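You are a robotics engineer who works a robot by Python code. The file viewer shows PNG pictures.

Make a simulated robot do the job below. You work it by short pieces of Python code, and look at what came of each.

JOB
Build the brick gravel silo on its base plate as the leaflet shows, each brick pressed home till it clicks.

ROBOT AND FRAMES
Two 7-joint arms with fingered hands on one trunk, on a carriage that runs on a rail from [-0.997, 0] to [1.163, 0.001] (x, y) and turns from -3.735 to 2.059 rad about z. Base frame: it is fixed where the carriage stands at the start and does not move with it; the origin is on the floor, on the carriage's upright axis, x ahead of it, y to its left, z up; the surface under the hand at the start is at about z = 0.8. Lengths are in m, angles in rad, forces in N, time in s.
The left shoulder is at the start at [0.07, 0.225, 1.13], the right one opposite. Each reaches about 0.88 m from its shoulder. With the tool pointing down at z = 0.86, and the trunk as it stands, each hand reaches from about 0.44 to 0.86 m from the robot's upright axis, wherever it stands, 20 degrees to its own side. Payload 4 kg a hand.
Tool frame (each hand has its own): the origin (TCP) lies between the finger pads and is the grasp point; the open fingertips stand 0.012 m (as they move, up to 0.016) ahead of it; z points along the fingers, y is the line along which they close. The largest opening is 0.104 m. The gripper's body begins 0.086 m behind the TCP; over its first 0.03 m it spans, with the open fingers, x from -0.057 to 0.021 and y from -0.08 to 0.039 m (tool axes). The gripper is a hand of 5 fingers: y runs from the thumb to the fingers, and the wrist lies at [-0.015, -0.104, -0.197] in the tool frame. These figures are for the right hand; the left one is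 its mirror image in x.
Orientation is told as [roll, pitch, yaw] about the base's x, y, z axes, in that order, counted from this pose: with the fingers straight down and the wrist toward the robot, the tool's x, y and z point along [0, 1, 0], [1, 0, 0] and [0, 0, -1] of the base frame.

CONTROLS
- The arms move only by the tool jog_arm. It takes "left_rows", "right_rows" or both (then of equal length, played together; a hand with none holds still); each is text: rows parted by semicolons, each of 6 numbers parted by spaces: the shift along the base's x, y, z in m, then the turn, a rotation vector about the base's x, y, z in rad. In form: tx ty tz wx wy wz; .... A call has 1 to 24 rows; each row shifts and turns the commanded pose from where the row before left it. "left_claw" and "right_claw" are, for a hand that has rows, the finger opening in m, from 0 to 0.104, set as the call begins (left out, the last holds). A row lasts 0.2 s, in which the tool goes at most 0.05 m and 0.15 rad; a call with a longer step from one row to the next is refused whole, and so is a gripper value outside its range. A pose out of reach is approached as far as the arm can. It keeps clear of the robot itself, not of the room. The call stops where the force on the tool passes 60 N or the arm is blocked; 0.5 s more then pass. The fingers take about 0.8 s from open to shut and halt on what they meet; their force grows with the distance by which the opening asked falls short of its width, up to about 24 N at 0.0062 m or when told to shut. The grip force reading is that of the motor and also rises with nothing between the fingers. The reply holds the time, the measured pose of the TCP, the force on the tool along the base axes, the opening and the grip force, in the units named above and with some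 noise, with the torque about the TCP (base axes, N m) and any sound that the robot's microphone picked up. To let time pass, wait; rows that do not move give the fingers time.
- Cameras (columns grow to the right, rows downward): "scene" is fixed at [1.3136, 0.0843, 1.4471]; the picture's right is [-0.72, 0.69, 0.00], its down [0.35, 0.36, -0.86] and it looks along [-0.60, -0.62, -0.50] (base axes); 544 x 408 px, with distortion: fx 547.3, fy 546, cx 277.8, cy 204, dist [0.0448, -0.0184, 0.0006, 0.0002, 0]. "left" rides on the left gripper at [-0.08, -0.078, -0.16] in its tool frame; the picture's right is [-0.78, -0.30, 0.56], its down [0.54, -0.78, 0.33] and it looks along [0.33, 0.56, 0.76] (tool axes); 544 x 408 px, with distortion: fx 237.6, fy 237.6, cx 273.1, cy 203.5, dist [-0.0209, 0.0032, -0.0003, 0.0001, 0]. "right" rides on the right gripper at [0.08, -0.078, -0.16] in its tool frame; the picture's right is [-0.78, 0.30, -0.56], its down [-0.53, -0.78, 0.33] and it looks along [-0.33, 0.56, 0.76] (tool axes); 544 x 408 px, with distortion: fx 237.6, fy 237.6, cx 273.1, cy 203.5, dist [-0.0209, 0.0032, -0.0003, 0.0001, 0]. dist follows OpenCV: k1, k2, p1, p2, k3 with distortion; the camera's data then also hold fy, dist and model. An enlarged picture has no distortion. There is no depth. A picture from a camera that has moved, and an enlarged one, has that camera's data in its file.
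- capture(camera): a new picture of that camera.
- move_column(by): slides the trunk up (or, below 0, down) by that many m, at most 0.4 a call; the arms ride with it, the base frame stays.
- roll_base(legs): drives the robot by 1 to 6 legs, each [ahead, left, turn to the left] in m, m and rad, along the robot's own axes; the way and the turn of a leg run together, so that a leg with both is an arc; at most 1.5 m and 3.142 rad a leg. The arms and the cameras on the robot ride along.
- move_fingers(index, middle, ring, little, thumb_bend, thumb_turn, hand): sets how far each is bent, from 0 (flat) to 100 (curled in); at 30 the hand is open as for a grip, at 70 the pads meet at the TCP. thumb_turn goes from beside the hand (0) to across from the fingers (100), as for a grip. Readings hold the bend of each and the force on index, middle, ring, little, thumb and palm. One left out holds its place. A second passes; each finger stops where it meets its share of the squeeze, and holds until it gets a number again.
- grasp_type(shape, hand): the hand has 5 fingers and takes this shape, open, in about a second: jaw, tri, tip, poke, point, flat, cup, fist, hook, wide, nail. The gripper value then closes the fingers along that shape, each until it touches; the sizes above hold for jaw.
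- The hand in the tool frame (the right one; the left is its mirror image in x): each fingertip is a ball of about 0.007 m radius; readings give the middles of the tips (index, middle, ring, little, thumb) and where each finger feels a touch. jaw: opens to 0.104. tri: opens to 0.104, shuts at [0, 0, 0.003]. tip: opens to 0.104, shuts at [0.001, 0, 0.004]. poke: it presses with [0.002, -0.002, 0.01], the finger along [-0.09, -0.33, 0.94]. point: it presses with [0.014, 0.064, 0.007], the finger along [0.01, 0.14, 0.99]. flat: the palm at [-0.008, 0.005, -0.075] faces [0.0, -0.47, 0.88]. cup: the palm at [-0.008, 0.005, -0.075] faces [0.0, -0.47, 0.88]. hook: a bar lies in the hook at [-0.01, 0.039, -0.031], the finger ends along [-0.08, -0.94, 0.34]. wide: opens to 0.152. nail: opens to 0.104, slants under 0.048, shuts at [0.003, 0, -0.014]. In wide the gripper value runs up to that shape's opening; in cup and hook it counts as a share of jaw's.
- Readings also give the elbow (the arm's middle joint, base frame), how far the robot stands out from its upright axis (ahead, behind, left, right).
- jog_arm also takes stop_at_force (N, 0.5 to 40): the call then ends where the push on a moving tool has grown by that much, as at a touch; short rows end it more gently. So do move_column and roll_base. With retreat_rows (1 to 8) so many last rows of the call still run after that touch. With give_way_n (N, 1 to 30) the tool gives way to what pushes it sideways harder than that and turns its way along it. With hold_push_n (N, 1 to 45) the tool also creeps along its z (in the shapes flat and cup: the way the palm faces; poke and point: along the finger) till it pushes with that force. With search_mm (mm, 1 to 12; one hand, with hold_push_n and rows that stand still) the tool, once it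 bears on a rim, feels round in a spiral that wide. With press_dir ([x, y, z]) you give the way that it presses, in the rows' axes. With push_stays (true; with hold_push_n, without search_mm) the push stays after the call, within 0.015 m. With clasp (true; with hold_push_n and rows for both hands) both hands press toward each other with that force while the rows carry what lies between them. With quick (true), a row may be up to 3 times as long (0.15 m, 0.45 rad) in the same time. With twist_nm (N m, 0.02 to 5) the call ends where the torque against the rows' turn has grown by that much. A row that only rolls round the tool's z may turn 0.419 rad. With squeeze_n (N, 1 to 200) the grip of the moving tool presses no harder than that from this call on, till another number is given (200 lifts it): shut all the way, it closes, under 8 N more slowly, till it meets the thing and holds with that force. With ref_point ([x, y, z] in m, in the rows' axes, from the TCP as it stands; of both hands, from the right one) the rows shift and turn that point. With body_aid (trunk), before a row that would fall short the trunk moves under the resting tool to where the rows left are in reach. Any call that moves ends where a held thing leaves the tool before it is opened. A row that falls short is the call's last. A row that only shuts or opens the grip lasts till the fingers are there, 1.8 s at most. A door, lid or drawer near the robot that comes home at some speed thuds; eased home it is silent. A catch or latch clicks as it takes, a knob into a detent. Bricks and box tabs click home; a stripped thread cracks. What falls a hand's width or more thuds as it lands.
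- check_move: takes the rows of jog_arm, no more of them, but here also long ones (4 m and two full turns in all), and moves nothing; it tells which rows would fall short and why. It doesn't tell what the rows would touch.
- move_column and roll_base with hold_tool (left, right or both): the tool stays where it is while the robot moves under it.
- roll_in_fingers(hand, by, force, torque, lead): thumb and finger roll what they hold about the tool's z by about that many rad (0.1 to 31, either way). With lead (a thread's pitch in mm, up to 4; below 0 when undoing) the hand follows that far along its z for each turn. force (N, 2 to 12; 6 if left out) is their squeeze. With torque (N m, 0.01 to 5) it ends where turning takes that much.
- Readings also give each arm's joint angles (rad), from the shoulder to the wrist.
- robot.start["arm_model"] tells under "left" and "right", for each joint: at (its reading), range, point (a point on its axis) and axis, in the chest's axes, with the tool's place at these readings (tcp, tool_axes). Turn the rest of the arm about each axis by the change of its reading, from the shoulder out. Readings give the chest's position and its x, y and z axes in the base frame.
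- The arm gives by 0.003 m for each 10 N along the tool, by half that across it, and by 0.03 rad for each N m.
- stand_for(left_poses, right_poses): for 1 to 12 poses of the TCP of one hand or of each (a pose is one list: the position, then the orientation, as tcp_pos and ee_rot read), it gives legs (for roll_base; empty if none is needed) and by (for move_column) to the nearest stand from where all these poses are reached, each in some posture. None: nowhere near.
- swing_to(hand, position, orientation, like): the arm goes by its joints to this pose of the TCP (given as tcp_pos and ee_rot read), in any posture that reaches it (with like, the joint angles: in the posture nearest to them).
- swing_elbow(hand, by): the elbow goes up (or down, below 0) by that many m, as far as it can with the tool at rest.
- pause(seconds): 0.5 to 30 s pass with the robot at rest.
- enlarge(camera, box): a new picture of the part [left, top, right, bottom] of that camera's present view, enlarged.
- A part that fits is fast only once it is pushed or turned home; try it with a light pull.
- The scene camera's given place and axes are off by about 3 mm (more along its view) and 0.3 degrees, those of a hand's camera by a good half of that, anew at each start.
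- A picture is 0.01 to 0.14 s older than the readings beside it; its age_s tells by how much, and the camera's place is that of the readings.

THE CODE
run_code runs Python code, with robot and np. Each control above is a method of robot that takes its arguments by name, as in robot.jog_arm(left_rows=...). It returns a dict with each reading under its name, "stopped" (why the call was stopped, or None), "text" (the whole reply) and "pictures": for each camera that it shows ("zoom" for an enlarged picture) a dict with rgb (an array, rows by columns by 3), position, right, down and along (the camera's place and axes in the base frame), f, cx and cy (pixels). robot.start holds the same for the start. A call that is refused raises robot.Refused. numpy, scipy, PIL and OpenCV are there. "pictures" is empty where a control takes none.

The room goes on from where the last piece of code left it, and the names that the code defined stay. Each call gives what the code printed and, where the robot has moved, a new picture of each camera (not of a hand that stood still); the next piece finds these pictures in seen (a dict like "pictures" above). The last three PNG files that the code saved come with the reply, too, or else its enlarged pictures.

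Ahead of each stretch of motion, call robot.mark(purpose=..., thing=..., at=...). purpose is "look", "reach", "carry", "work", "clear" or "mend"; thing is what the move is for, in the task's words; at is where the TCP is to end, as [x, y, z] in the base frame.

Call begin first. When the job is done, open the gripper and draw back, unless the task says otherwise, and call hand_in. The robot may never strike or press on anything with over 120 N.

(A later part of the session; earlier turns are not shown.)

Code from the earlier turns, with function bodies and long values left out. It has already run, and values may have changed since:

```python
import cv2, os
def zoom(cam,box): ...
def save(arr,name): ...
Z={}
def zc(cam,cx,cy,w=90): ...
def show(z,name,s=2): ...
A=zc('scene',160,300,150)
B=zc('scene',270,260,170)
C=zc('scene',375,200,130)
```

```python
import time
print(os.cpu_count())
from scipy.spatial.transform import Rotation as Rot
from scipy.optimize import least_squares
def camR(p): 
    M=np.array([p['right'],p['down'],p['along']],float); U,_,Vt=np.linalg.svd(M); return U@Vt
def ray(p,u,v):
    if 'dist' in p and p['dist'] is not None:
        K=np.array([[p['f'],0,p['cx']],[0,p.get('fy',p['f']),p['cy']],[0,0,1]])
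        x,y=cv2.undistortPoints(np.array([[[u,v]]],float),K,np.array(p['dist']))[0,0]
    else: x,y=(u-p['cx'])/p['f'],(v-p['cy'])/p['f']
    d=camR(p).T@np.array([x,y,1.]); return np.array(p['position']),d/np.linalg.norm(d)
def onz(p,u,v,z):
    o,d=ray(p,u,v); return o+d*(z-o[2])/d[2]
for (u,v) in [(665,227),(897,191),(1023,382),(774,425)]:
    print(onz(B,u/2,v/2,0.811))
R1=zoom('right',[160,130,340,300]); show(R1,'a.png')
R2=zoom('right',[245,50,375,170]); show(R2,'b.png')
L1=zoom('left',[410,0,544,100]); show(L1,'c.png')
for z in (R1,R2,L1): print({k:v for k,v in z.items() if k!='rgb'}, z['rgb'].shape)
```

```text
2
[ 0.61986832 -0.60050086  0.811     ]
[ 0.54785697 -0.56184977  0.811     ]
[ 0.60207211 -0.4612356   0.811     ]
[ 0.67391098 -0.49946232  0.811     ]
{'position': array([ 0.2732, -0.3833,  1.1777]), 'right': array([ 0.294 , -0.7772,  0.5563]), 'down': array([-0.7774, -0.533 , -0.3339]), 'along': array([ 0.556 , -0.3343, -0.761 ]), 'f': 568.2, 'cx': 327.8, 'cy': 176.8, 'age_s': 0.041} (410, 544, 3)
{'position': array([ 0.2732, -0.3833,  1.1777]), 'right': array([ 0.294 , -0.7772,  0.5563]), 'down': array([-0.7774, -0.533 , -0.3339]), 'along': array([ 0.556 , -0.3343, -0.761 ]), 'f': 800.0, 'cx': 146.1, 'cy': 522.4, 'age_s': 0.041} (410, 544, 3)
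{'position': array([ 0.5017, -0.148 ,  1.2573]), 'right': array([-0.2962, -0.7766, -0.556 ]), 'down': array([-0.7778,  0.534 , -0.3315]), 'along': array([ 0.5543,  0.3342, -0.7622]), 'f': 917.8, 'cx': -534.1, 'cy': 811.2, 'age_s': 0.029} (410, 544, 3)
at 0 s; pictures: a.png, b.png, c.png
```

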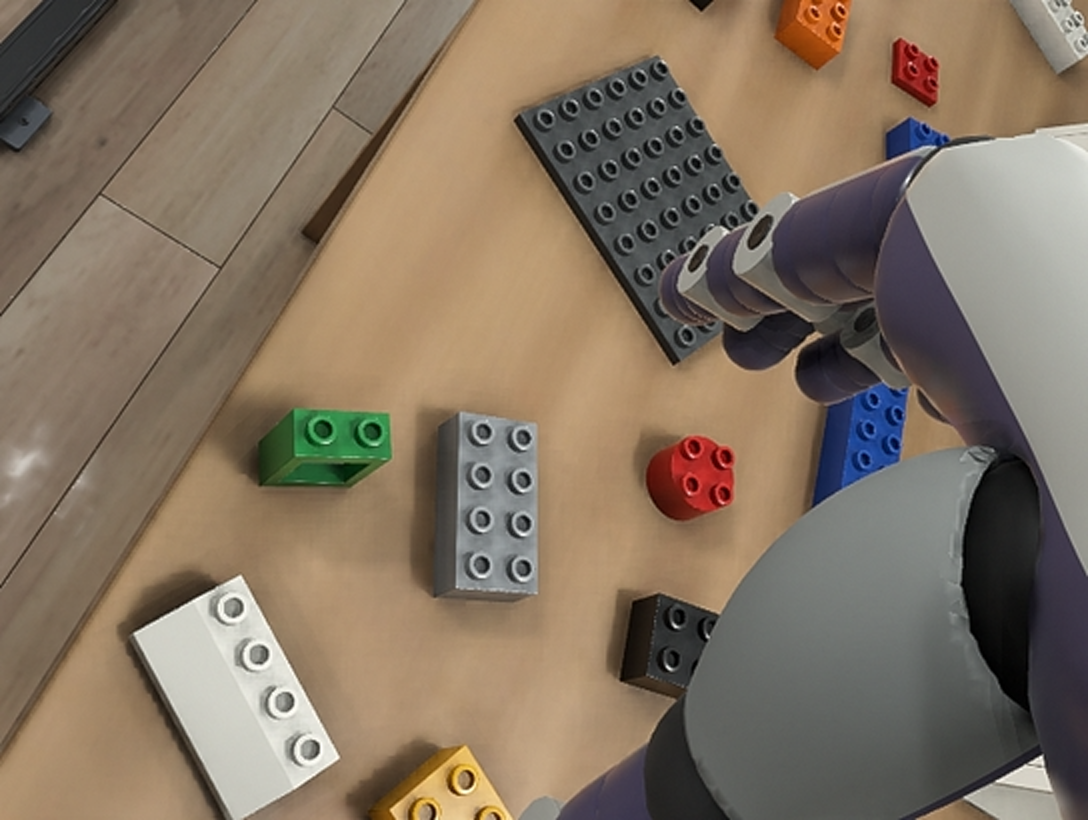

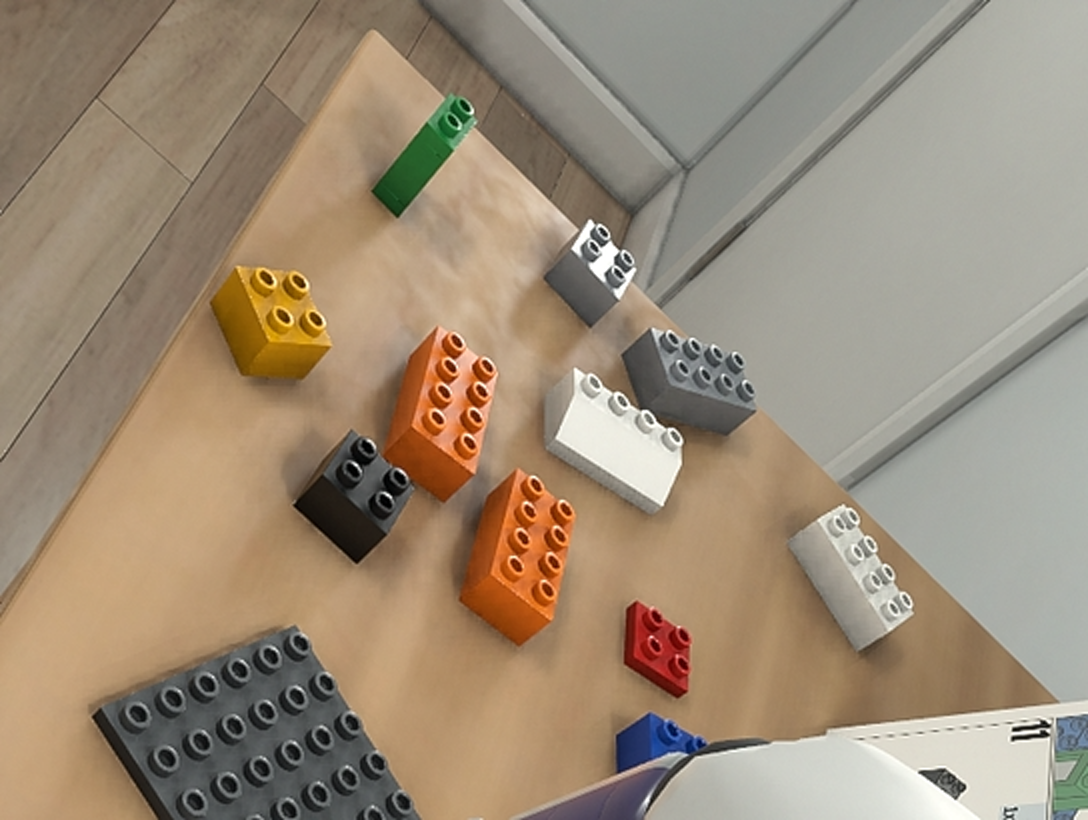

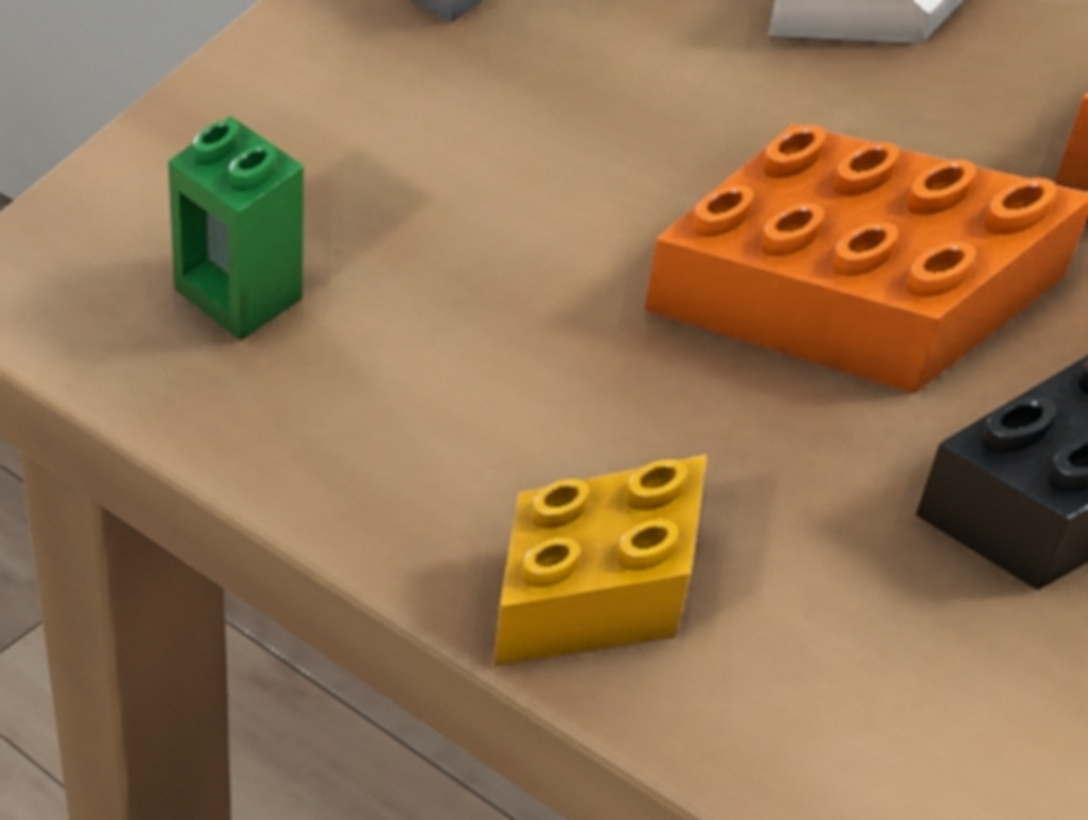

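```python
lib = r'''
import numpy as np, cv2
from scipy.spatial.transform import Rotation as Rot
from scipy.optimize import least_squares
from scipy.ndimage import map_coordinates, gaussian_filter
G=dict(P=0.016,H=0.0192,PH=0.0064,ro=0.0047,ri=0.003,sh=0.0045,gap=0.0001,lip=0.0064)
KIND={'plate':(8,6,'PH','box'),'b24':(4,2,'H','box'),'b22':(2,2,'H','box'),'b28':(8,2,'H','box'),
      'p22':(2,2,'PH','box'),'round':(2,2,'H','round'),'slope':(4,2,'H','slope'),'win':(2,1,'2H','box')}
def dims(k,g=None):
    g=g or G
    nx,ny,h,s=KIND[k]; h=2*g['H'] if h=='2H' else g[h]
    return nx*g['P']/2-g['gap'],ny*g['P']/2-g['gap'],h
def studs(k,g=None):
    g=g or G
    nx,ny,h,s=KIND[k]
    S=[((i-(nx-1)/2)*g['P'],(j-(ny-1)/2)*g['P']) for i in range(nx) for j in range(ny)]
    if s=='slope': S=[q for q in S if q[1]>0]      # slope falls toward -y
    return np.array(S)
def samples(k,g=None,step=0.002):
    """points, tangents, group(0 body,1 stud outer,2 stud inner) in the brick frame (origin bottom middle)"""
    g=g or G
    a,b,h=dims(k,g); a0,b0,h0=dims(k,G0); s=KIND[k][3]
    P=[];T=[];Gp=[]
    def line(p,q,L,gr=0):
        p=np.array(p,float);q=np.array(q,float); n=max(2,int(L/step))
        for t in (np.arange(n)+0.5)/n*0.88+0.06: P.append(p+(q-p)*t);T.append((q-p)/np.linalg.norm(q-p));Gp.append(gr)
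    def circ(c,r,z,n,gr):
        for t in (np.arange(n)+.5)*2*np.pi/n: P.append([c[0]+r*np.cos(t),c[1]+r*np.sin(t),z]);T.append([-np.sin(t),np.cos(t),0]);Gp.append(gr)
    if s=='box':
        for z,gr in ((0,3),(h,0)):
            for sg in (1,-1):
                line([-a,sg*b,z],[a,sg*b,z],2*a0,gr); line([sg*a,-b,z],[sg*a,b,z],2*b0,gr)
        for sx in (1,-1):
            for sy in (1,-1): line([sx*a,sy*b,0],[sx*a,sy*b,h],h0)
    elif s=='slope':
        l=g['lip']
        for sg in (1,-1):
            line([-a,sg*b,0],[a,sg*b,0],2*a0,3); line([sg*a,-b,0],[sg*a,b,0],2*b0,3)
            line([sg*a,0,h],[sg*a,b,h],b0); line([sg*a,0,h],[sg*a,-b,l],b0*1.3); line([sg*a,b,0],[sg*a,b,h],h0); line([sg*a,-b,0],[sg*a,-b,l],0.004)
        line([-a,b,h],[a,b,h],2*a0); line([-a,-b,l],[a,-b,l],2*a0)
    elif s=='round':
        circ((0,0),a,0,40,3); circ((0,0),a,h,40,0)
    for c in studs(k,g):
        circ(c,g['ro'],h+g['sh'],14,1); circ(c,g['ri'],h+g['sh'],12,2)
    return np.array(P),np.array(T),np.array(Gp)
G0=dict(G)
def hits(k,o,P,eps=0.0004):
    """segments from points P to the eye o (brick frame): True where the brick hides them"""
    a,b,h=dims(k); s=KIND[k][3]
    D=o-P; L=np.linalg.norm(D,axis=1); D=D/L[:,None]
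    def slab(n,d,t0,t1):
        n=np.array(n,float); den=D@n; num=d-P@n
        with np.errstate(divide='ignore',invalid='ignore'): t=num/den
        t1=np.where(den>1e-12,np.minimum(t1,t),t1); t0=np.where(den<-1e-12,np.maximum(t0,t),t0)
        t1=np.where((abs(den)<=1e-12)&(num<0),-1,t1)
        return t0,t1
    def cyl(c,r,z0,z1):
        t0=np.zeros(len(P));t1=L.copy()
        t0,t1=slab([0,0,1],z1,t0,t1);t0,t1=slab([0,0,-1],-z0,t0,t1)
        q=P[:,:2]-c; A=(D[:,:2]**2).sum(1)+1e-12; Bq=(q*D[:,:2]).sum(1); Cq=(q**2).sum(1)-r*r
        disc=Bq*Bq-A*Cq; sq=np.sqrt(np.maximum(disc,0))
        return (disc>0)&(np.maximum(t0,(-Bq-sq)/A)<np.minimum(t1,(-Bq+sq)/A))
    e=eps/3
    if s=='round': out=cyl(np.zeros(2),a-e,0,h-e)
    else:
        t0=np.zeros(len(P));t1=L.copy()
        pl=[([1,0,0],a-e),([-1,0,0],a-e),([0,1,0],b-e),([0,-1,0],b-e),([0,0,1],h-e),([0,0,-1],0.001)]
        if s=='slope':
            n=np.array([0,-(h-G['lip']),b]);n/=np.linalg.norm(n); pl.append((n,n[2]*h-e))
        for n,d in pl: t0,t1=slab(n,d,t0,t1)
        out=t0<t1
    for c in studs(k): out|=cyl(c,G['ro']+0.0003,h,h+G['sh']-e)
    return out
def orth(M):
    U,_,Vt=np.linalg.svd(M); return U@Vt
class View:
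    def __init__(s,p,cam,state=None):
        s.cam=cam; s.rgb=np.asarray(p['rgb']); s.o=np.array(p['position'],float)
        s.R=orth(np.array([p['right'],p['down'],p['along']],float))
        s.f=p['f']; s.fy=p.get('fy',p['f']); s.cx=p['cx']; s.cy=p['cy']; s.dist=p.get('dist',None); s.state=state; s._g=None
    def pose(s,cal=None):
        c=(cal if cal is not None else CAL)[s.cam]
        return s.o+s.R.T@c[:3], Rot.from_rotvec(c[3:6]).as_matrix()@s.R
    def proj(s,X,cal=None):
        o,R=s.pose(cal); Y=(np.atleast_2d(X)-o)@R.T; x=Y[:,0]/Y[:,2]; y=Y[:,1]/Y[:,2]
        if s.dist is not None:
            k1,k2,p1,p2,k3=s.dist; r2=x*x+y*y; m=1+k1*r2+k2*r2*r2
            x,y=x*m+2*p1*x*y+p2*(r2+2*x*x),y*m+p1*(r2+2*y*y)+2*p2*x*y
        return np.c_[s.f*x+s.cx+PIX,s.fy*y+s.cy+PIX]
    def ray(s,u,v):
        o,R=s.pose(); d=R.T@np.array([(u-PIX-s.cx)/s.f,(v-PIX-s.cy)/s.fy,1]); return o,d/np.linalg.norm(d)
    def onz(s,u,v,z):
        o,d=s.ray(u,v); return o+d*(z-o[2])/d[2]
    def img(s):
        if s._g is None:
            s._g=np.stack([gaussian_filter(s.rgb[...,c].astype(np.float32),0.6) for c in range(3)])
        return s._g
PIX=0.0
CAL={'scene':np.zeros(6),'left':np.zeros(6),'right':np.zeros(6)}
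def Rz(a): return Rot.from_rotvec([0,0,a]).as_matrix()
def pose(x,y,z,yaw): return (np.array([x,y,z],float),Rz(yaw))
def yawof(R): return float(np.arctan2(R[1,0],R[0,0]))
def visible(v,k,T,others=(),balls=()):
    P,Tn,Gp=samples(k); t,R=T; o,_=v.pose(); W=P@R.T+t
    vis=~hits(k,R.T@(o-t),P)
    for k2,(t2,R2) in others:
        if np.linalg.norm(t2-t)<0.25: vis&=~hits(k2,R2.T@(o-t2),(W-t2)@R2)
    for c,r in balls:
        D=o-W; L=np.linalg.norm(D,axis=1); D/=L[:,None]; tt=np.clip(((c-W)*D).sum(1),0,L)
        vis&=np.linalg.norm(W+D*tt[:,None]-c,axis=1)>r
    uv=v.proj(W); h,w=v.rgb.shape[:2]
    vis&=(uv[:,0]>3)&(uv[:,0]<w-4)&(uv[:,1]>3)&(uv[:,1]<h-4)&((W-o)@v.R[2]>0.02)
    return vis
def match(v,k,T,Lmm,others=(),balls=(),minstr=3.0):
    """edge points: indexes, found pixel, normal, weight, mm per px"""
    P,Tn,Gp=samples(k); t,R=T; vis=visible(v,k,T,others,balls); idx=np.where(vis)[0]
    if len(idx)<4: return None
    W=P[idx]@R.T+t; uv=v.proj(W); tt=v.proj(W+1e-4*(Tn[idx]@R.T))-uv; tt/=np.linalg.norm(tt,axis=1)[:,None]+1e-12
    n=np.c_[-tt[:,1],tt[:,0]]
    o,_=v.pose(); mpp=1000*((t-o)@v.R[2])/v.f
    L=max(1.6,Lmm/mpp); ds=0.25; ss=np.arange(-L-1,L+1.01,ds)
    prof=0
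    for off in (-0.8,0,0.8):
        Q=uv[:,None,:]+ss[None,:,None]*n[:,None,:]+off*tt[:,None,:]
        prof=prof+np.stack([map_coordinates(v.img()[c],[Q[...,1],Q[...,0]],order=1,mode='nearest') for c in range(3)],-1)/3
    gr=np.linalg.norm(prof[:,4:]-prof[:,:-4],axis=2); s2=ss[2:-2]
    gr=gaussian_filter(gr,(0,1.2))
    pk=np.zeros_like(gr,bool); pk[:,1:-1]=(gr[:,1:-1]>=gr[:,:-2])&(gr[:,1:-1]>gr[:,2:])
    sc=np.where(pk&(gr>minstr),np.sqrt(gr)*np.exp(-0.5*(s2/(0.6*L))**2)[None],0)
    j=sc.argmax(1); ok=sc.max(1)>0; j=np.clip(j,1,len(s2)-2); r=np.arange(len(j))
    y0,y1,y2=gr[r,j-1],gr[r,j],gr[r,j+1]; d=s2[j]+ds*np.clip(0.5*(y0-y2)/(y0-2*y1+y2-1e-9),-1,1)
    w=np.sqrt(np.clip(y1/20,0,1))*np.where(Gp[idx]==3,0.6,1)
    if ok.sum()<4: return None
    return dict(idx=idx[ok],uv=(uv+d[:,None]*n)[ok],n=n[ok],w=w[ok],mpp=mpp,nvis=len(idx))
def resid(v,P,T,m,cal=None):
    t,R=T; return ((v.proj(P[m['idx']]@R.T+t,cal)-m['uv'])*m['n']).sum(1)
def apply(T,x,free):
    d=np.zeros(6); d[list(free)]=x; t,R=T
    return (t+d[:3]*1e-3, Rot.from_rotvec(d[3:]*1e-2).as_matrix()@R)
def fit(views,k,T,free=(0,1,5),others=(),balls=(),Ls=(2,1.5,1,0.7,0.5,0.5),prior=None,verbose=False):
    P=samples(k)[0]; T0=T
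    for L in Ls:
        ms=[(v,match(v,k,T,L,others,balls)) for v in views]; ms=[(v,m) for v,m in ms if m]
        if not ms: return T,dict(n=0,rms=9,inl=0)
        def f(x):
            T2=apply(T,x,free); r=[resid(v,P,T2,m)*m['w']/max(0.5,L/m['mpp']/3) for v,m in ms]
            if prior is not None:
                e=np.r_[(T2[0]-T0[0])*1e3,Rot.from_matrix(T2[1]@T0[1].T).as_rotvec()*1e2]
                r.append((e/np.array(prior))[list(free)])
            return np.concatenate(r)
        s=least_squares(f,np.zeros(len(free)),loss='cauchy',diff_step=None,x_scale=1.0); T=apply(T,s.x,free)
    rr=[resid(v,P,T,m) for v,m in ms]
    info=dict(n=[len(r) for r in rr],med=[round(float(np.median(abs(r))*m['mpp']),3) for r,(v,m) in zip(rr,ms)],
              inl=[round(float((abs(r)<max(0.8,0.2/m['mpp'])).sum()/m['nvis']),2) for r,(v,m) in zip(rr,ms)])
    return T,info
def overlay(v,items,s=2,others=None,balls=()):
    im=cv2.resize(v.rgb,None,fx=s,fy=s,interpolation=cv2.INTER_CUBIC)
    for i,(k,T) in enumerate(items):
        oth=[it for j,it in enumerate(items) if j!=i]
        vis=visible(v,k,T,oth,balls); P=samples(k)[0][vis]
        if len(P)==0: continue
        for u in v.proj(P@T[1].T+T[0]):
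            cv2.circle(im,(int(round(((u[0]+.5)*s-.5)*8)),int(round(((u[1]+.5)*s-.5)*8))),10,(255,0,255),-1,cv2.LINE_AA,3)
    return im
'''
open('bl.py','w').write(lib)
import importlib,sys
sys.path.insert(0,os.getcwd())
import bl; importlib.reload(bl)
from bl import *
# triangulate plate corner studs
vB=View(B,'scene'); vR1=View(R1,'right'); vA=View(A,'scene'); vC=View(C,'scene'); vR2=View(R2,'right'); vL1=View(L1,'left')
def tri(obs):
    Am=np.zeros((3,3));b=np.zeros(3)
    for o,d in obs: M=np.eye(3)-np.outer(d,d);Am+=M;b+=M@o
    X=np.linalg.solve(Am,b); return X,[np.linalg.norm(np.cross(X-o,d)) for o,d in obs]
for s_,r_ in [((1023,382),(546,118)),((774,425),(659,67)),((897,191),(687,335))]:
    print(tri([vB.ray(s_[0]/2,s_[1]/2),vR1.ray(r_[0]/2,r_[1]/2)]))
```

```text
(array([ 0.60784608, -0.45612051,  0.81604634]), [np.float64(0.0006414440528007753), np.float64(0.0006414440528008709)])
(array([ 0.67869622, -0.49341573,  0.81531422]), [np.float64(0.0016114447124734946), np.float64(0.0016114447124734794)])
(array([ 0.55543301, -0.55405069,  0.81677458]), [np.float64(0.0014173953893668306), np.float64(0.0014173953893665857)])
at 0 s; pictures: none, as the robot has not moved
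```

```python
ZT=0.806
def init(v,k,pts):
    # pts: list of (stud xy in studs from centre, pixel in 2x picture)
    h=dims(k)[2]+G['sh']
    W=np.array([v.onz(u/2-.25,w/2-.25,ZT+h)[:2] for _,(u,w) in pts]); M=np.array([m for m,_ in pts])*G['P']
    Wc=W-W.mean(0);Mc=M-M.mean(0)
    yaw=np.arctan2((Mc[:,0]*Wc[:,1]-Mc[:,1]*Wc[:,0]).sum(),(Mc*Wc).sum())
    c=W.mean(0)-Rz(yaw)[:2,:2]@M.mean(0)
    return [k,pose(c[0],c[1],ZT,yaw)]
BR={}
BR['white1']=init(vA,'b24',[((1.5,.5),(140,100)),((-1.5,.5),(146,210))])
BR['grey1']=init(vA,'b24',[((-1.5,.5),(239,386)),((1.5,.5),(434,405))])
BR['grey22']=init(vA,'b22',[((-.5,.5),(404,577)),((.5,-.5),(502,586))])
BR['slope1']=init(vA,'slope',[((1.5,.5),(591,305)),((-1.5,.5),(749,370))])
BR['redplate']=init(vA,'p22',[((-.5,.5),(793,126)),((.5,-.5),(879,118))])
BR['win1']=init(vA,'win',[((-.5,0),(840,654)),((.5,0),(905,620))])
BR['blue1']=init(vB,'b28',[((-3.5,.5),(211,277)),((3.5,.5),(405,115))])
BR['blue2']=init(vB,'b28',[((-3.5,.5),(551,96)),((-.5,.5),(641,41)),((-3.5,-.5),(588,111)),((1.5,-.5),(733,23))])
BR['orange1']=init(vB,'b24',[((-1.5,.5),(249,487)),((1.5,.5),(367,412))])
BR['orange2']=init(vB,'b24',[((-1.5,.5),(267,635)),((1.5,.5),(387,548))])
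BR['black1']=init(vB,'b22',[((-.5,.5),(553,511)),((.5,-.5),(632,516))])
BR['yellow1']=init(vB,'b22',[((-.5,.5),(586,664)),((.5,-.5),(649,704))])
BR['plate']=init(vB,'plate',[((3.5,2.5),(665,227)),((-3.5,-2.5),(1023,382))])
BR['yround']=init(vC,'round',[((-.5,.5),(298,89)),((.5,-.5),(365,107))])
BR['white2']=init(vC,'b24',[((-1.5,.5),(364,213)),((1.5,-.5),(527,255))])
BR['black2']=init(vC,'b22',[((-.5,.5),(294,358)),((.5,-.5),(373,351))])
BR['yellow2']=init(vC,'b22',[((-.5,.5),(676,315)),((.5,-.5),(753,335))])
BR['rround']=init(vC,'round',[((-.5,.5),(176,468)),((.5,-.5),(257,458))])
BR['grey2']=init(vC,'b24',[((1.5,.5),(570,444)),((-1.5,-.5),(589,544))])
BR['win2']=init(vC,'win',[((-.5,0),(794,494)),((.5,0),(858,503))])
BR['slope2']=init(vC,'slope',[((1.5,.5),(878,392)),((-1.5,.5),(951,482))])
def fullview(cam):
    r=robot.capture(camera=cam); return View(r['pictures'][cam],cam,r)
def boxfor(fv,k,T,margin=0.008,minw=91):
    a,b,h=dims(k); a+=margin;b+=margin
    Cn=np.array([[sx*a,sy*b,z] for sx in(1,-1) for sy in (1,-1) for z in (-margin/2,h+margin)])@T[1].T+T[0]
    o,R=fv.pose()
    if ((Cn-o)@R[2]).min()<0.03: return None
    uv=fv.proj(Cn); lo=uv.min(0);hi=uv.max(0); c=(lo+hi)/2
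    if not(0<c[0]<544 and 0<c[1]<408): return None
    w=min(544,max(minw,hi[0]-lo[0],(hi[1]-lo[1])*4/3)); hh=w*.75
    x0=np.clip(c[0]-w/2,0,544-w);y0=np.clip(c[1]-hh/2,0,408-hh)
    return [x0,y0,x0+w,y0+hh]
def look(fv,k,T,**kw):
    b=boxfor(fv,k,T,**kw)
    if b is None: return None
    return View(zoom(fv.cam,b),fv.cam,fv.state)
FS=fullview('scene');FR=fullview('right');FL=fullview('left')
print(FS.state.keys())
VS={n:look(FS,*BR[n]) for n in BR}
def others(n): return [tuple(BR[m]) for m in BR if m!=n]
for n in BR:
    T,info=fit([VS[n]],*BR[n],others=others(n)); BR[n][1]=T
    print(n,T[0].round(4),round(np.degrees(yawof(T[1])),1),info)
items=[tuple(b) for b in BR.values()]
save(overlay(VS['grey1'],items),'a.png');save(overlay(VS['plate'],items),'b.png');save(overlay(VS['win2'],items),'c.png')
```

```text
dict_keys(['stopped', 'text', 'taken', 'pictures'])
white1 [ 0.9618 -0.7368  0.806 ] -117.5 {'n': [356], 'med': [0.099], 'inl': [0.82]}
grey1 [ 0.9901 -0.616   0.806 ] 127.6 {'n': [349], 'med': [0.116], 'inl': [0.78]}
grey22 [ 0.9984 -0.5469  0.806 ] 174.2 {'n': [208], 'med': [0.101], 'inl': [0.77]}
slope1 [ 0.9062 -0.5869  0.806 ] -73.9 {'n': [227], 'med': [0.193], 'inl': [0.52]}
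redplate [ 0.8214 -0.6419  0.806 ] -168.8 {'n': [185], 'med': [0.115], 'inl': [0.78]}
win1 [ 0.9533 -0.451   0.806 ] 174.3 {'n': [166], 'med': [0.217], 'inl': [0.48]}
blue1 [ 0.706  -0.6685  0.806 ] -164.0 {'n': [622], 'med': [0.16], 'inl': [0.68]}
blue2 [ 0.5524 -0.6641  0.806 ] -174.2 {'n': [632], 'med': [0.165], 'inl': [0.77]}
orange1 [ 0.7977 -0.562   0.806 ] -175.4 {'n': [341], 'med': [0.13], 'inl': [0.78]}
orange2 [ 0.8361 -0.508   0.806 ] -173.3 {'n': [352], 'med': [0.139], 'inl': [0.76]}
black1 [ 0.7593 -0.4903  0.806 ] 175.4 {'n': [193], 'med': [0.146], 'inl': [0.66]}
yellow1 [ 0.8064 -0.4322  0.806 ] 138.0 {'n': [209], 'med': [0.162], 'inl': [0.6]}
plate [ 0.6165 -0.5254  0.806 ] -118.4 {'n': [1446], 'med': [0.165], 'inl': [0.65]}
yround [ 0.2991 -0.7025  0.806 ] 146.2 {'n': [150], 'med': [0.141], 'inl': [0.87]}
white2 [ 0.3451 -0.6215  0.806 ] 124.1 {'n': [351], 'med': [0.129], 'inl': [0.88]}
black2 [ 0.4244 -0.598   0.806 ] -169.0 {'n': [202], 'med': [0.142], 'inl': [0.83]}
yellow2 [ 0.3337 -0.5347  0.806 ] 150.1 {'n': [204], 'med': [0.133], 'inl': [0.91]}
rround [ 0.4934 -0.5813  0.806 ] -163.7 {'n': [148], 'med': [0.117], 'inl': [0.83]}
grey2 [ 0.4361 -0.5049  0.806 ] -156.1 {'n': [361], 'med': [0.111], 'inl': [0.94]}
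win2 [ 0.4201 -0.4413  0.806 ] 119.6 {'n': [163], 'med': [0.12], 'inl': [0.9]}
slope2 [ 0.3401 -0.4559  0.806 ] -123.6 {'n': [251], 'med': [0.18], 'inl': [0.73]}
at 0 s; pictures: a.png, b.png, c.png
```

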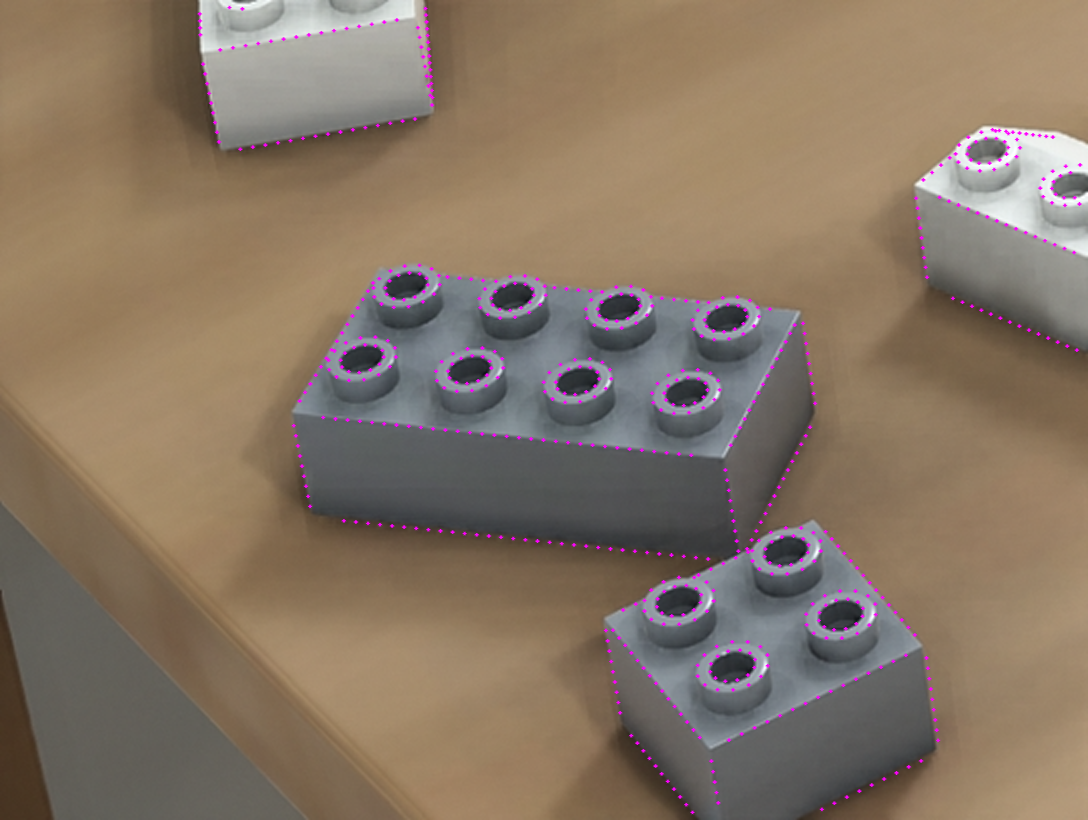

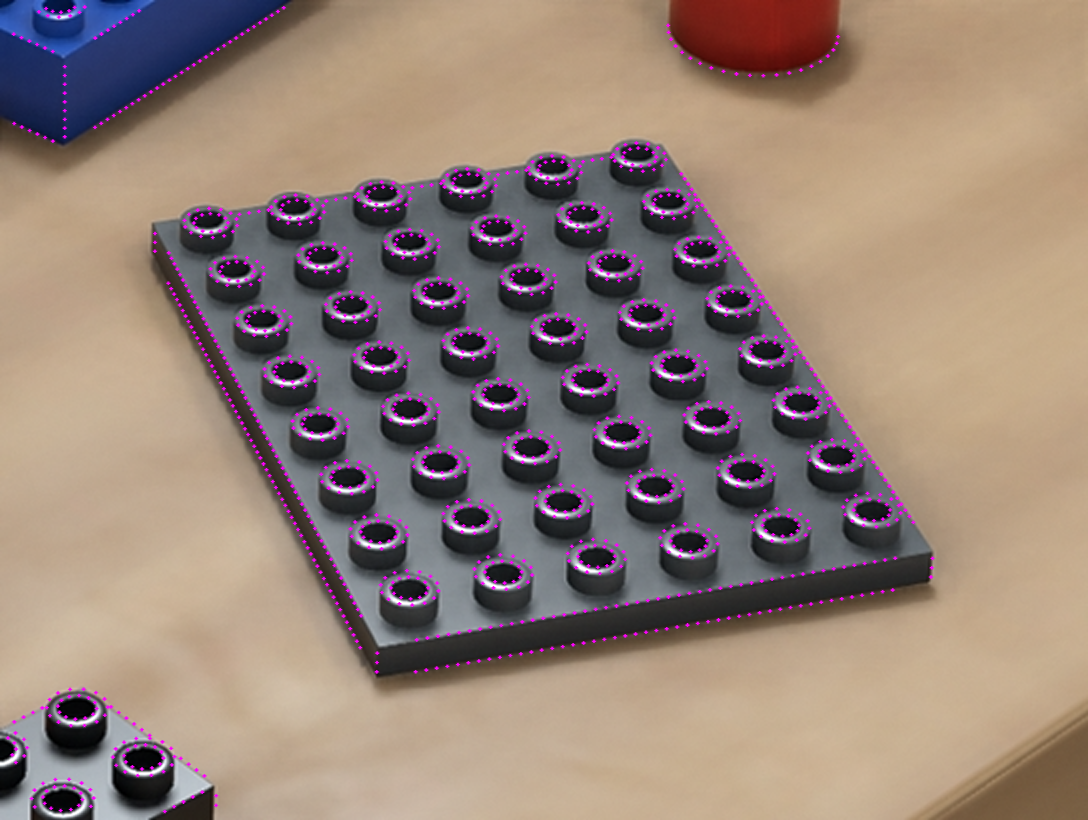

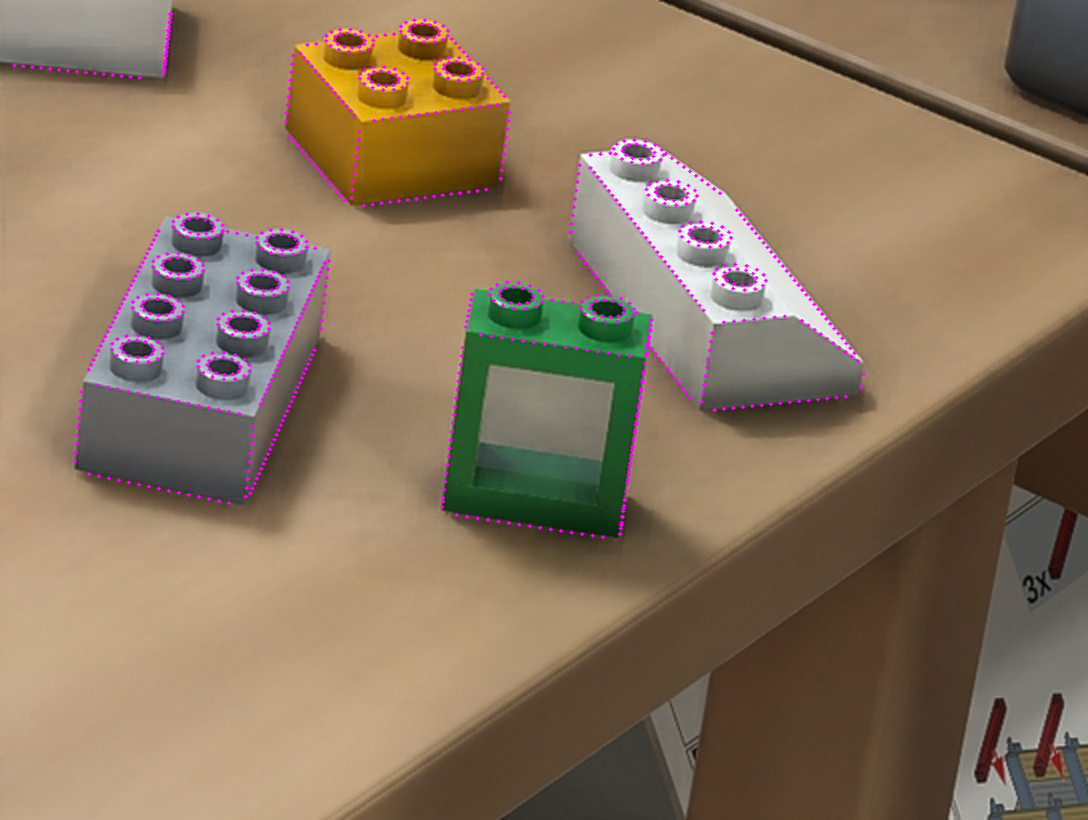

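```python
add = r'''
def coarse(v,k,T,rng_mm=5,others=(),balls=()):
    """shift T across the line of sight to the best edge score"""
    P,Tn,Gp=samples(k); t,R=T; idx=np.where(visible(v,k,T,others,balls))[0]
    if len(idx)<10: return T,0
    W=P[idx]@R.T+t; uv=v.proj(W); tt=v.proj(W+1e-4*(Tn[idx]@R.T))-uv; tt/=np.linalg.norm(tt,axis=1)[:,None]+1e-12
    n=np.c_[-tt[:,1],tt[:,0]]; o,Rc=v.pose(); mpp=1000*((t-o)@Rc[2])/v.f
    I=v.img(); gy,gx=np.gradient(gaussian_filter(I,(0,0.6,0.6)),axis=(1,2)); h,w=I.shape[1:]
    r=int(rng_mm/mpp)+1; st=max(1,int(0.25/mpp)); best=(-1,0,0)
    dxs=np.arange(-r,r+1,st)
    for dy in dxs:
        x=np.clip(np.round(uv[None,:,0]+dxs[:,None]).astype(int),0,w-1); y=np.clip(np.round(uv[None,:,1]+dy+0*dxs[:,None]).astype(int),0,h-1)
        a=np.linalg.norm(gx[:,y,x]*n[:,0]+gy[:,y,x]*n[:,1],axis=0); b=np.linalg.norm(gx[:,y,x]*tt[:,0]+gy[:,y,x]*tt[:,1],axis=0)
        s=(np.tanh(a/12)-0.7*np.tanh(b/12)).mean(1); j=s.argmax()
        if s[j]>best[0]: best=(s[j],dxs[j],dy)
    return (t+(Rc[0]*best[1]+Rc[1]*best[2])*mpp*1e-3,R),best[0]
'''
open('bl.py','a').write(add)
exec(add,bl.__dict__); coarse=bl.coarse
VR={n:look(FR,*BR[n]) for n in BR if n not in('blue1','blue2','white2','black2')}
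VL={n:look(FL,*BR[n]) for n in ('win1','yellow1','orange2')}
TT={}
for D in (VR,VL):
  for n,v in D.items():
    T,s=coarse(v,*BR[n],8,others(n)); T,info=fit([v],BR[n][0],T,free=(0,1,5),others=others(n),Ls=(1,.7,.5))
    TT[(v.cam,n)]=T
    print(v.cam,n,round(s,2),((T[0]-BR[n][1][0])*1e3).round(1),round(np.degrees(yawof(T[1]@BR[n][1][1].T)),1),info)
```

```text
right white1 0.64 [-0.6  4.6 -3.2] -0.2 {'n': [323], 'med': [0.207], 'inl': [0.95]}
right grey1 0.6 [-2.2  2.3 -2.6] 0.3 {'n': [318], 'med': [0.248], 'inl': [0.79]}
right grey22 0.6 [-2.5  1.  -2.5] -0.9 {'n': [203], 'med': [0.274], 'inl': [0.7]}
right slope1 0.64 [-0.8  2.1 -2.3] 0.6 {'n': [217], 'med': [0.214], 'inl': [0.62]}
right redplate 0.69 [-0.8  3.8 -2.2] -0.1 {'n': [181], 'med': [0.19], 'inl': [0.72]}
right win1 0.71 [-3.2 -0.5 -2.4] 0.1 {'n': [151], 'med': [0.192], 'inl': [0.8]}
right orange1 0.62 [-1.2  2.3 -2.2] -0.6 {'n': [355], 'med': [0.216], 'inl': [0.74]}
right orange2 0.65 [-2.2  1.1 -2.1] -0.6 {'n': [348], 'med': [0.209], 'inl': [0.74]}
right black1 0.65 [-1.4  1.4 -1.7] 0.3 {'n': [199], 'med': [0.221], 'inl': [0.71]}
right yellow1 0.66 [-2.5 -0.  -1.8] 0.2 {'n': [189], 'med': [0.211], 'inl': [0.69]}
right plate 0.49 [-0.2  2.2 -1.1] 0.2 {'n': [1244], 'med': [0.255], 'inl': [0.52]}
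right yround 0.27 [-0.7 -2.2  0.4] -0.1 {'n': [61], 'med': [0.184], 'inl': [0.28]}
right yellow2 0.48 [5.4 5.9 1.5] 0.2 {'n': [166], 'med': [0.217], 'inl': [0.36]}
right rround 0.65 [ 2.2  5.2 -0.6] 0.1 {'n': [146], 'med': [0.167], 'inl': [0.73]}
right grey2 0.53 [2.3 3.7 0.1] -0.4 {'n': [301], 'med': [0.168], 'inl': [0.49]}
right win2 0.56 [2.2 2.3 0.8] 1.8 {'n': [134], 'med': [0.131], 'inl': [0.5]}
right slope2 0.61 [4.  2.7 1.8] 0.0 {'n': [208], 'med': [0.208], 'inl': [0.43]}
left win1 0.59 [-5.   5.6 -1.4] -2.6 {'n': [123], 'med': [0.156], 'inl': [0.46]}
left yellow1 0.67 [-3.4  6.5  0.4] -0.1 {'n': [172], 'med': [0.198], 'inl': [0.53]}
left orange2 0.54 [-4.   8.8  0.9] -0.2 {'n': [264], 'med': [0.196], 'inl': [0.43]}
at 0 s; pictures: 059_zoom.png, 060_zoom.png, 061_zoom.png
```

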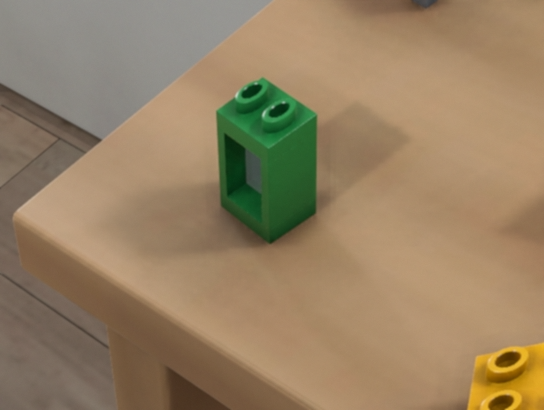

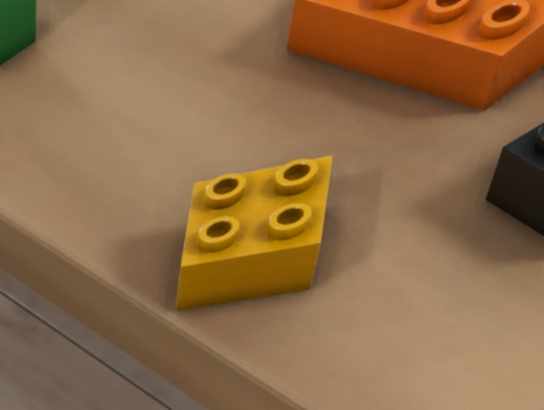

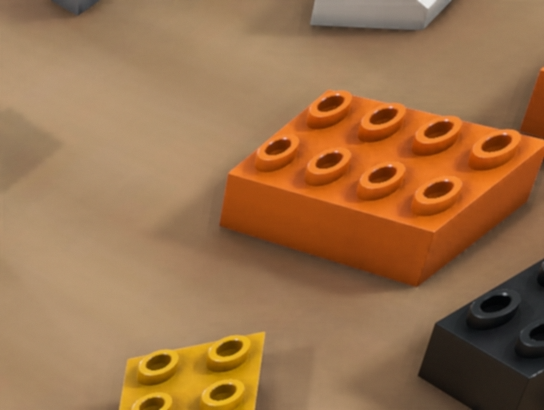

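```python
names=list(BR)
OBS=[(VS[n],n,BR[n][1]) for n in names]+[(v,n,TT[('right',n)]) for n,v in VR.items() if n not in('yround',)]+[(v,n,TT[('left',n)]) for n,v in VL.items()]
gk=['H','PH','ro','ri','sh','gap','lip']
def bundle(OBS,its=(1,0.7,0.5,0.5),first=True,geo=True):
    global ZT
    for it,L in enumerate(its):
        ms=[]
        for v,n,T in OBS:
            T=T if (first and it==0) else BR[n][1]
            m=match(v,BR[n][0],T,L,others(n))
            if m: ms.append((v,n,m))
        base={k:samples(k)[0] for k in KIND}
        dP={}
        for q in gk:
            g=dict(G);g[q]+=1e-4
            dP[q]={k:(samples(k,g)[0]-base[k])/1e-4 for k in KIND}
        sc=np.array([1e-3]*3+[1e-3]*3)
        def unpack(x):
            cal={c:CAL[c]+x[6*i:6*i+6]*sc for i,c in enumerate(('scene','right','left'))}
            zt=ZT+x[18]*1e-3; dg=x[19:19+len(gk)]*1e-4*geo; o=19+len(gk)
            Ts={n:pose(BR[n][1][0][0]+x[o+3*i]*1e-3,BR[n][1][0][1]+x[o+3*i+1]*1e-3,zt,yawof(BR[n][1][1])+x[o+3*i+2]*1e-2) for i,n in enumerate(names)}
            return cal,zt,dg,Ts
        def f(x):
            cal,zt,dg,Ts=unpack(x)
            Pk={k:base[k]+sum(dP[q][k]*d for q,d in zip(gk,dg)) for k in KIND}
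            r=[]
            for v,n,m in ms:
                e=resid(v,Pk[BR[n][0]],Ts[n],m,cal)*m['w']
                if not(first and it==0): e=np.sign(e)*np.sqrt(np.log1p((e/0.6)**2))
                r.append(e*0.3)
            r.append(cal['scene']/np.array([.003,.003,.005,.005,.005,.005]))
            for c in('right','left'): r.append(cal[c]/np.array([.0017,.0017,.003,.003,.003,.003]))
            r.append(x[19:19+len(gk)]/5)
            return np.concatenate(r)
        x=np.zeros(19+len(gk)+3*len(names))
        for _ in range(3):
            r0=f(x);J=np.array([(f(x+1e-3*e)-r0)/1e-3 for e in np.eye(len(x))]).T
            x=x-np.linalg.lstsq(J,r0,rcond=None)[0]
        cal,zt,dg,Ts=unpack(x); CAL.update(cal); ZT=zt
        for q,d in zip(gk,dg): G[q]+=d
        for n in names: BR[n][1]=Ts[n]
        print(L,round(ZT,4),{q:round(G[q]*1e3,2) for q in gk},np.sqrt(np.mean(f(x*0)**2)))
    cov=np.linalg.inv(J.T@J); print('sd',np.sqrt(np.diag(cov))[:19].round(2))
    for c in CAL: print(c,(CAL[c]*1e3).round(2))
t=time.time();bundle(OBS);print(time.time()-t)
for v,n,T in OBS:
    T,info=fit([v],*BR[n],others=others(n),Ls=(.5,))
    print(v.cam,n,BR[n][1][0].round(4),round(np.degrees(yawof(BR[n][1][1])),1),((T[0]-BR[n][1][0])*1e3).round(2),info)
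```

```text
1 0.8014 {'H': np.float64(19.09), 'PH': np.float64(6.09), 'ro': np.float64(4.57), 'ri': np.float64(2.93), 'sh': np.float64(4.23), 'gap': np.float64(0.21), 'lip': np.float64(6.61)} 0.27673449361098224
0.7 0.8009 {'H': np.float64(18.95), 'PH': np.float64(6.13), 'ro': np.float64(4.58), 'ri': np.float64(2.9), 'sh': np.float64(4.21), 'gap': np.float64(0.28), 'lip': np.float64(6.84)} 0.1669287958949385
0.5 0.8009 {'H': np.float64(18.94), 'PH': np.float64(6.13), 'ro': np.float64(4.58), 'ri': np.float64(2.91), 'sh': np.float64(4.22), 'gap': np.float64(0.29), 'lip': np.float64(6.89)} 0.13020200678686783
0.5 0.8009 {'H': np.float64(18.94), 'PH': np.float64(6.13), 'ro': np.float64(4.58), 'ri': np.float64(2.91), 'sh': np.float64(4.22), 'gap': np.float64(0.29), 'lip': np.float64(6.9)} 0.1298452210875084
sd [1.75 1.69 1.48 0.51 1.48 0.88 1.28 1.28 1.68 1.01 0.72 1.31 1.32 1.23
 1.7  1.46 1.47 1.71 1.56]
scene [1.36 1.28 3.45 7.09 1.58 5.34]
left [-0.55 -0.07  0.01  1.26  2.37  2.59]
right [-0.73 -1.68 -0.37 -1.51  2.71  5.19]
14.261354684829712
scene white1 [ 0.9662 -0.7284  0.8009] -117.3 [-0.04 -0.07  0.  ] {'n': [358], 'med': [0.054], 'inl': [0.97]}
scene grey1 [ 0.9934 -0.6095  0.8009] 127.9 [0.01 0.01 0.  ] {'n': [355], 'med': [0.043], 'inl': [0.97]}
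scene grey22 [ 1.0011 -0.5412  0.8009] 174.6 [-0.01 -0.01  0.  ] {'n': [211], 'med': [0.041], 'inl': [0.96]}
scene slope1 [ 0.9099 -0.5808  0.8009] -73.6 [0.04 0.01 0.  ] {'n': [253], 'med': [0.045], 'inl': [0.93]}
scene redplate [ 0.8262 -0.6353  0.8009] -168.4 [-0.    0.04  0.  ] {'n': [186], 'med': [0.042], 'inl': [0.96]}
scene win1 [ 0.9553 -0.4467  0.8009] 174.4 [-0.03 -0.04  0.  ] {'n': [168], 'med': [0.073], 'inl': [0.92]}
scene blue1 [ 0.7118 -0.6616  0.8009] -163.9 [-0. -0.  0.] {'n': [636], 'med': [0.044], 'inl': [0.98]}
scene blue2 [ 0.5597 -0.6575  0.8009] -174.0 [-0.  0.  0.] {'n': [636], 'med': [0.053], 'inl': [0.98]}
scene orange1 [ 0.8019 -0.5565  0.8009] -175.3 [-0.02  0.03  0.  ] {'n': [345], 'med': [0.05], 'inl': [0.93]}
scene orange2 [ 0.8394 -0.5031  0.8009] -173.2 [0.05 0.02 0.  ] {'n': [357], 'med': [0.042], 'inl': [0.91]}
scene black1 [ 0.7632 -0.4856  0.8009] 175.8 [-0.06 -0.01  0.  ] {'n': [193], 'med': [0.066], 'inl': [0.84]}
scene yellow1 [ 0.8091 -0.4282  0.8009] 138.4 [ 0.   -0.01  0.  ] {'n': [212], 'med': [0.062], 'inl': [0.85]}
scene plate [ 0.6214 -0.5211  0.8009] -117.9 [ 0. -0.  0.] {'n': [1526], 'med': [0.055], 'inl': [0.93]}
scene yround [ 0.3099 -0.6957  0.8009] 146.5 [-0. -0.  0.] {'n': [151], 'med': [0.115], 'inl': [0.96]}
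scene white2 [ 0.3541 -0.6159  0.8009] 124.6 [-0.  0.  0.] {'n': [351], 'med': [0.088], 'inl': [1.0]}
scene black2 [ 0.4323 -0.5926  0.8009] -168.9 [-0.  0.  0.] {'n': [202], 'med': [0.09], 'inl': [0.95]}
scene yellow2 [ 0.3416 -0.5305  0.8009] 150.7 [0.03 0.03 0.  ] {'n': [206], 'med': [0.065], 'inl': [0.99]}
scene rround [ 0.5001 -0.5762  0.8009] -163.3 [0.1  0.07 0.  ] {'n': [149], 'med': [0.085], 'inl': [0.97]}
scene grey2 [ 0.4423 -0.5008  0.8009] -155.9 [0.09 0.01 0.  ] {'n': [362], 'med': [0.051], 'inl': [0.98]}
scene win2 [ 0.4258 -0.4381  0.8009] 120.3 [-0.29 -0.1   0.  ] {'n': [150], 'med': [0.057], 'inl': [0.99]}
scene slope2 [ 0.3468 -0.4527  0.8009] -123.2 [-0.07 -0.04  0.  ] {'n': [253], 'med': [0.061], 'inl': [0.99]}
right white1 [ 0.9662 -0.7284  0.8009] -117.3 [0.1  0.12 0.  ] {'n': [329], 'med': [0.156], 'inl': [0.99]}
right grey1 [ 0.9934 -0.6095  0.8009] 127.9 [-0.09  0.    0.  ] {'n': [336], 'med': [0.107], 'inl': [0.92]}
right grey22 [ 1.0011 -0.5412  0.8009] 174.6 [ 0.19 -0.01  0.  ] {'n': [207], 'med': [0.12], 'inl': [0.89]}
right slope1 [ 0.9099 -0.5808  0.8009] -73.6 [-0.3   0.02  0.  ] {'n': [237], 'med': [0.12], 'inl': [0.98]}
right redplate [ 0.8262 -0.6353  0.8009] -168.4 [ 0.04 -0.09  0.  ] {'n': [181], 'med': [0.061], 'inl': [0.94]}
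right win1 [ 0.9553 -0.4467  0.8009] 174.4 [0.44 0.08 0.  ] {'n': [153], 'med': [0.091], 'inl': [0.99]}
right orange1 [ 0.8019 -0.5565  0.8009] -175.3 [ 0.07 -0.04  0.  ] {'n': [355], 'med': [0.062], 'inl': [0.95]}
right orange2 [ 0.8394 -0.5031  0.8009] -173.2 [-0.11 -0.03  0.  ] {'n': [359], 'med': [0.069], 'inl': [0.98]}
right black1 [ 0.7632 -0.4856  0.8009] 175.8 [ 0.17 -0.02  0.  ] {'n': [210], 'med': [0.085], 'inl': [0.92]}
right yellow1 [ 0.8091 -0.4282  0.8009] 138.4 [-0.06  0.03  0.  ] {'n': [207], 'med': [0.062], 'inl': [0.98]}
right plate [ 0.6214 -0.5211  0.8009] -117.9 [0. 0. 0.] {'n': [1282], 'med': [0.055], 'inl': [0.8]}
right yellow2 [ 0.3416 -0.5305  0.8009] 150.7 [-0.   -0.01  0.  ] {'n': [218], 'med': [0.081], 'inl': [0.95]}
right rround [ 0.5001 -0.5762  0.8009] -163.3 [-0.03 -0.01  0.  ] {'n': [150], 'med': [0.055], 'inl': [0.99]}
right grey2 [ 0.4423 -0.5008  0.8009] -155.9 [-0.03  0.02  0.  ] {'n': [372], 'med': [0.047], 'inl': [0.98]}
right win2 [ 0.4258 -0.4381  0.8009] 120.3 [ 0.05 -0.02  0.  ] {'n': [175], 'med': [0.051], 'inl': [0.99]}
right slope2 [ 0.3468 -0.4527  0.8009] -123.2 [0.01 0.   0.  ] {'n': [237], 'med': [0.038], 'inl': [0.99]}
left win1 [ 0.9553 -0.4467  0.8009] 174.4 [-0.01 -0.01  0.  ] {'n': [167], 'med': [0.073], 'inl': [0.94]}
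left yellow1 [ 0.8091 -0.4282  0.8009] 138.4 [ 0.02 -0.01  0.  ] {'n': [195], 'med': [0.096], 'inl': [0.96]}
left orange2 [ 0.8394 -0.5031  0.8009] -173.2 [-0.01  0.01  0.  ] {'n': [347], 'med': [0.098], 'inl': [0.96]}
at 0 s; pictures: none, as the robot has not moved
```

```python
FS=fullview('scene')
def sc_onz(u,v,z):
    p=FS.state['pictures']['scene']; K=np.array([[p['f'],0,p['cx']],[0,p['fy'],p['cy']],[0,0,1]])
    x,y=cv2.undistortPoints(np.array([[[u,v]]],float),K,np.array(p['dist']))[0,0]
    o,R=FS.pose(); d=R.T@np.array([x,y,1]); return o+d*(z-o[2])/d[2]
for nm,(u,v) in dict(leafL=(156,248),leafR=(302,181),leafback=(107,212),tabFL=(178,400),tabBL=(27,247),tabFR=(466,205),tabBR=(304,136),leaf2L=(365,157)).items(): print(nm,sc_onz(u,v,ZT).round(3))
# leaflet top corners: assume same x as the bottom corners
for (u,v),b in (((98,103),(156,248)),((261,63),(302,181))):
    bb=sc_onz(*b,ZT); best=min(((abs(sc_onz(u,v,z)[0]-bb[0]),z) for z in np.arange(.9,1.2,.002)))
    print('top',sc_onz(u,v,best[1]).round(3))
def drawmap(name,BRk=None,extra=None):
    S=1300; im=np.full((560,1088,3),235,np.uint8)
    def px(p): return (int((1.07-p[0])*S),int((p[1]+0.80)*S))
    for n,(k,T) in (BRk or BR).items():
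        a,b,h=dims(k); Cn=np.array([[a,b,0],[-a,b,0],[-a,-b,0],[a,-b,0]])@T[1].T+T[0]
        cv2.polylines(im,[np.array([px(c) for c in Cn])],True,(0,0,0),1,cv2.LINE_AA)
        for s in studs(k): cv2.circle(im,px(T[1]@np.r_[s,0]+T[0]),6,(90,90,90),1,cv2.LINE_AA)
        cv2.putText(im,n,px(T[0]+[0.02,0,0]),0,0.5,(200,0,0),1,cv2.LINE_AA)
    if extra: extra(im,px)
    save(im,name)
drawmap('a.png')
show(zc('scene',430,85,150),'b.png')
save(cv2.resize(FR.rgb,None,fx=2,fy=2,interpolation=cv2.INTER_CUBIC),'c.png')
```

```text
leafL [ 0.859 -0.742  0.801]
leafR [ 0.438 -0.739  0.801]
leafback [ 0.861 -0.936  0.801]
tabFL [ 1.043 -0.399  0.801]
tabBL [ 1.044 -0.923  0.801]
tabFR [ 0.248 -0.399  0.801]
tabBR [ 0.234 -0.928  0.801]
leaf2L [ 0.216 -0.717  0.801]
top [ 0.858 -0.891  1.068]
top [ 0.436 -0.887  1.064]
at 0 s; pictures: a.png, b.png, c.png
```

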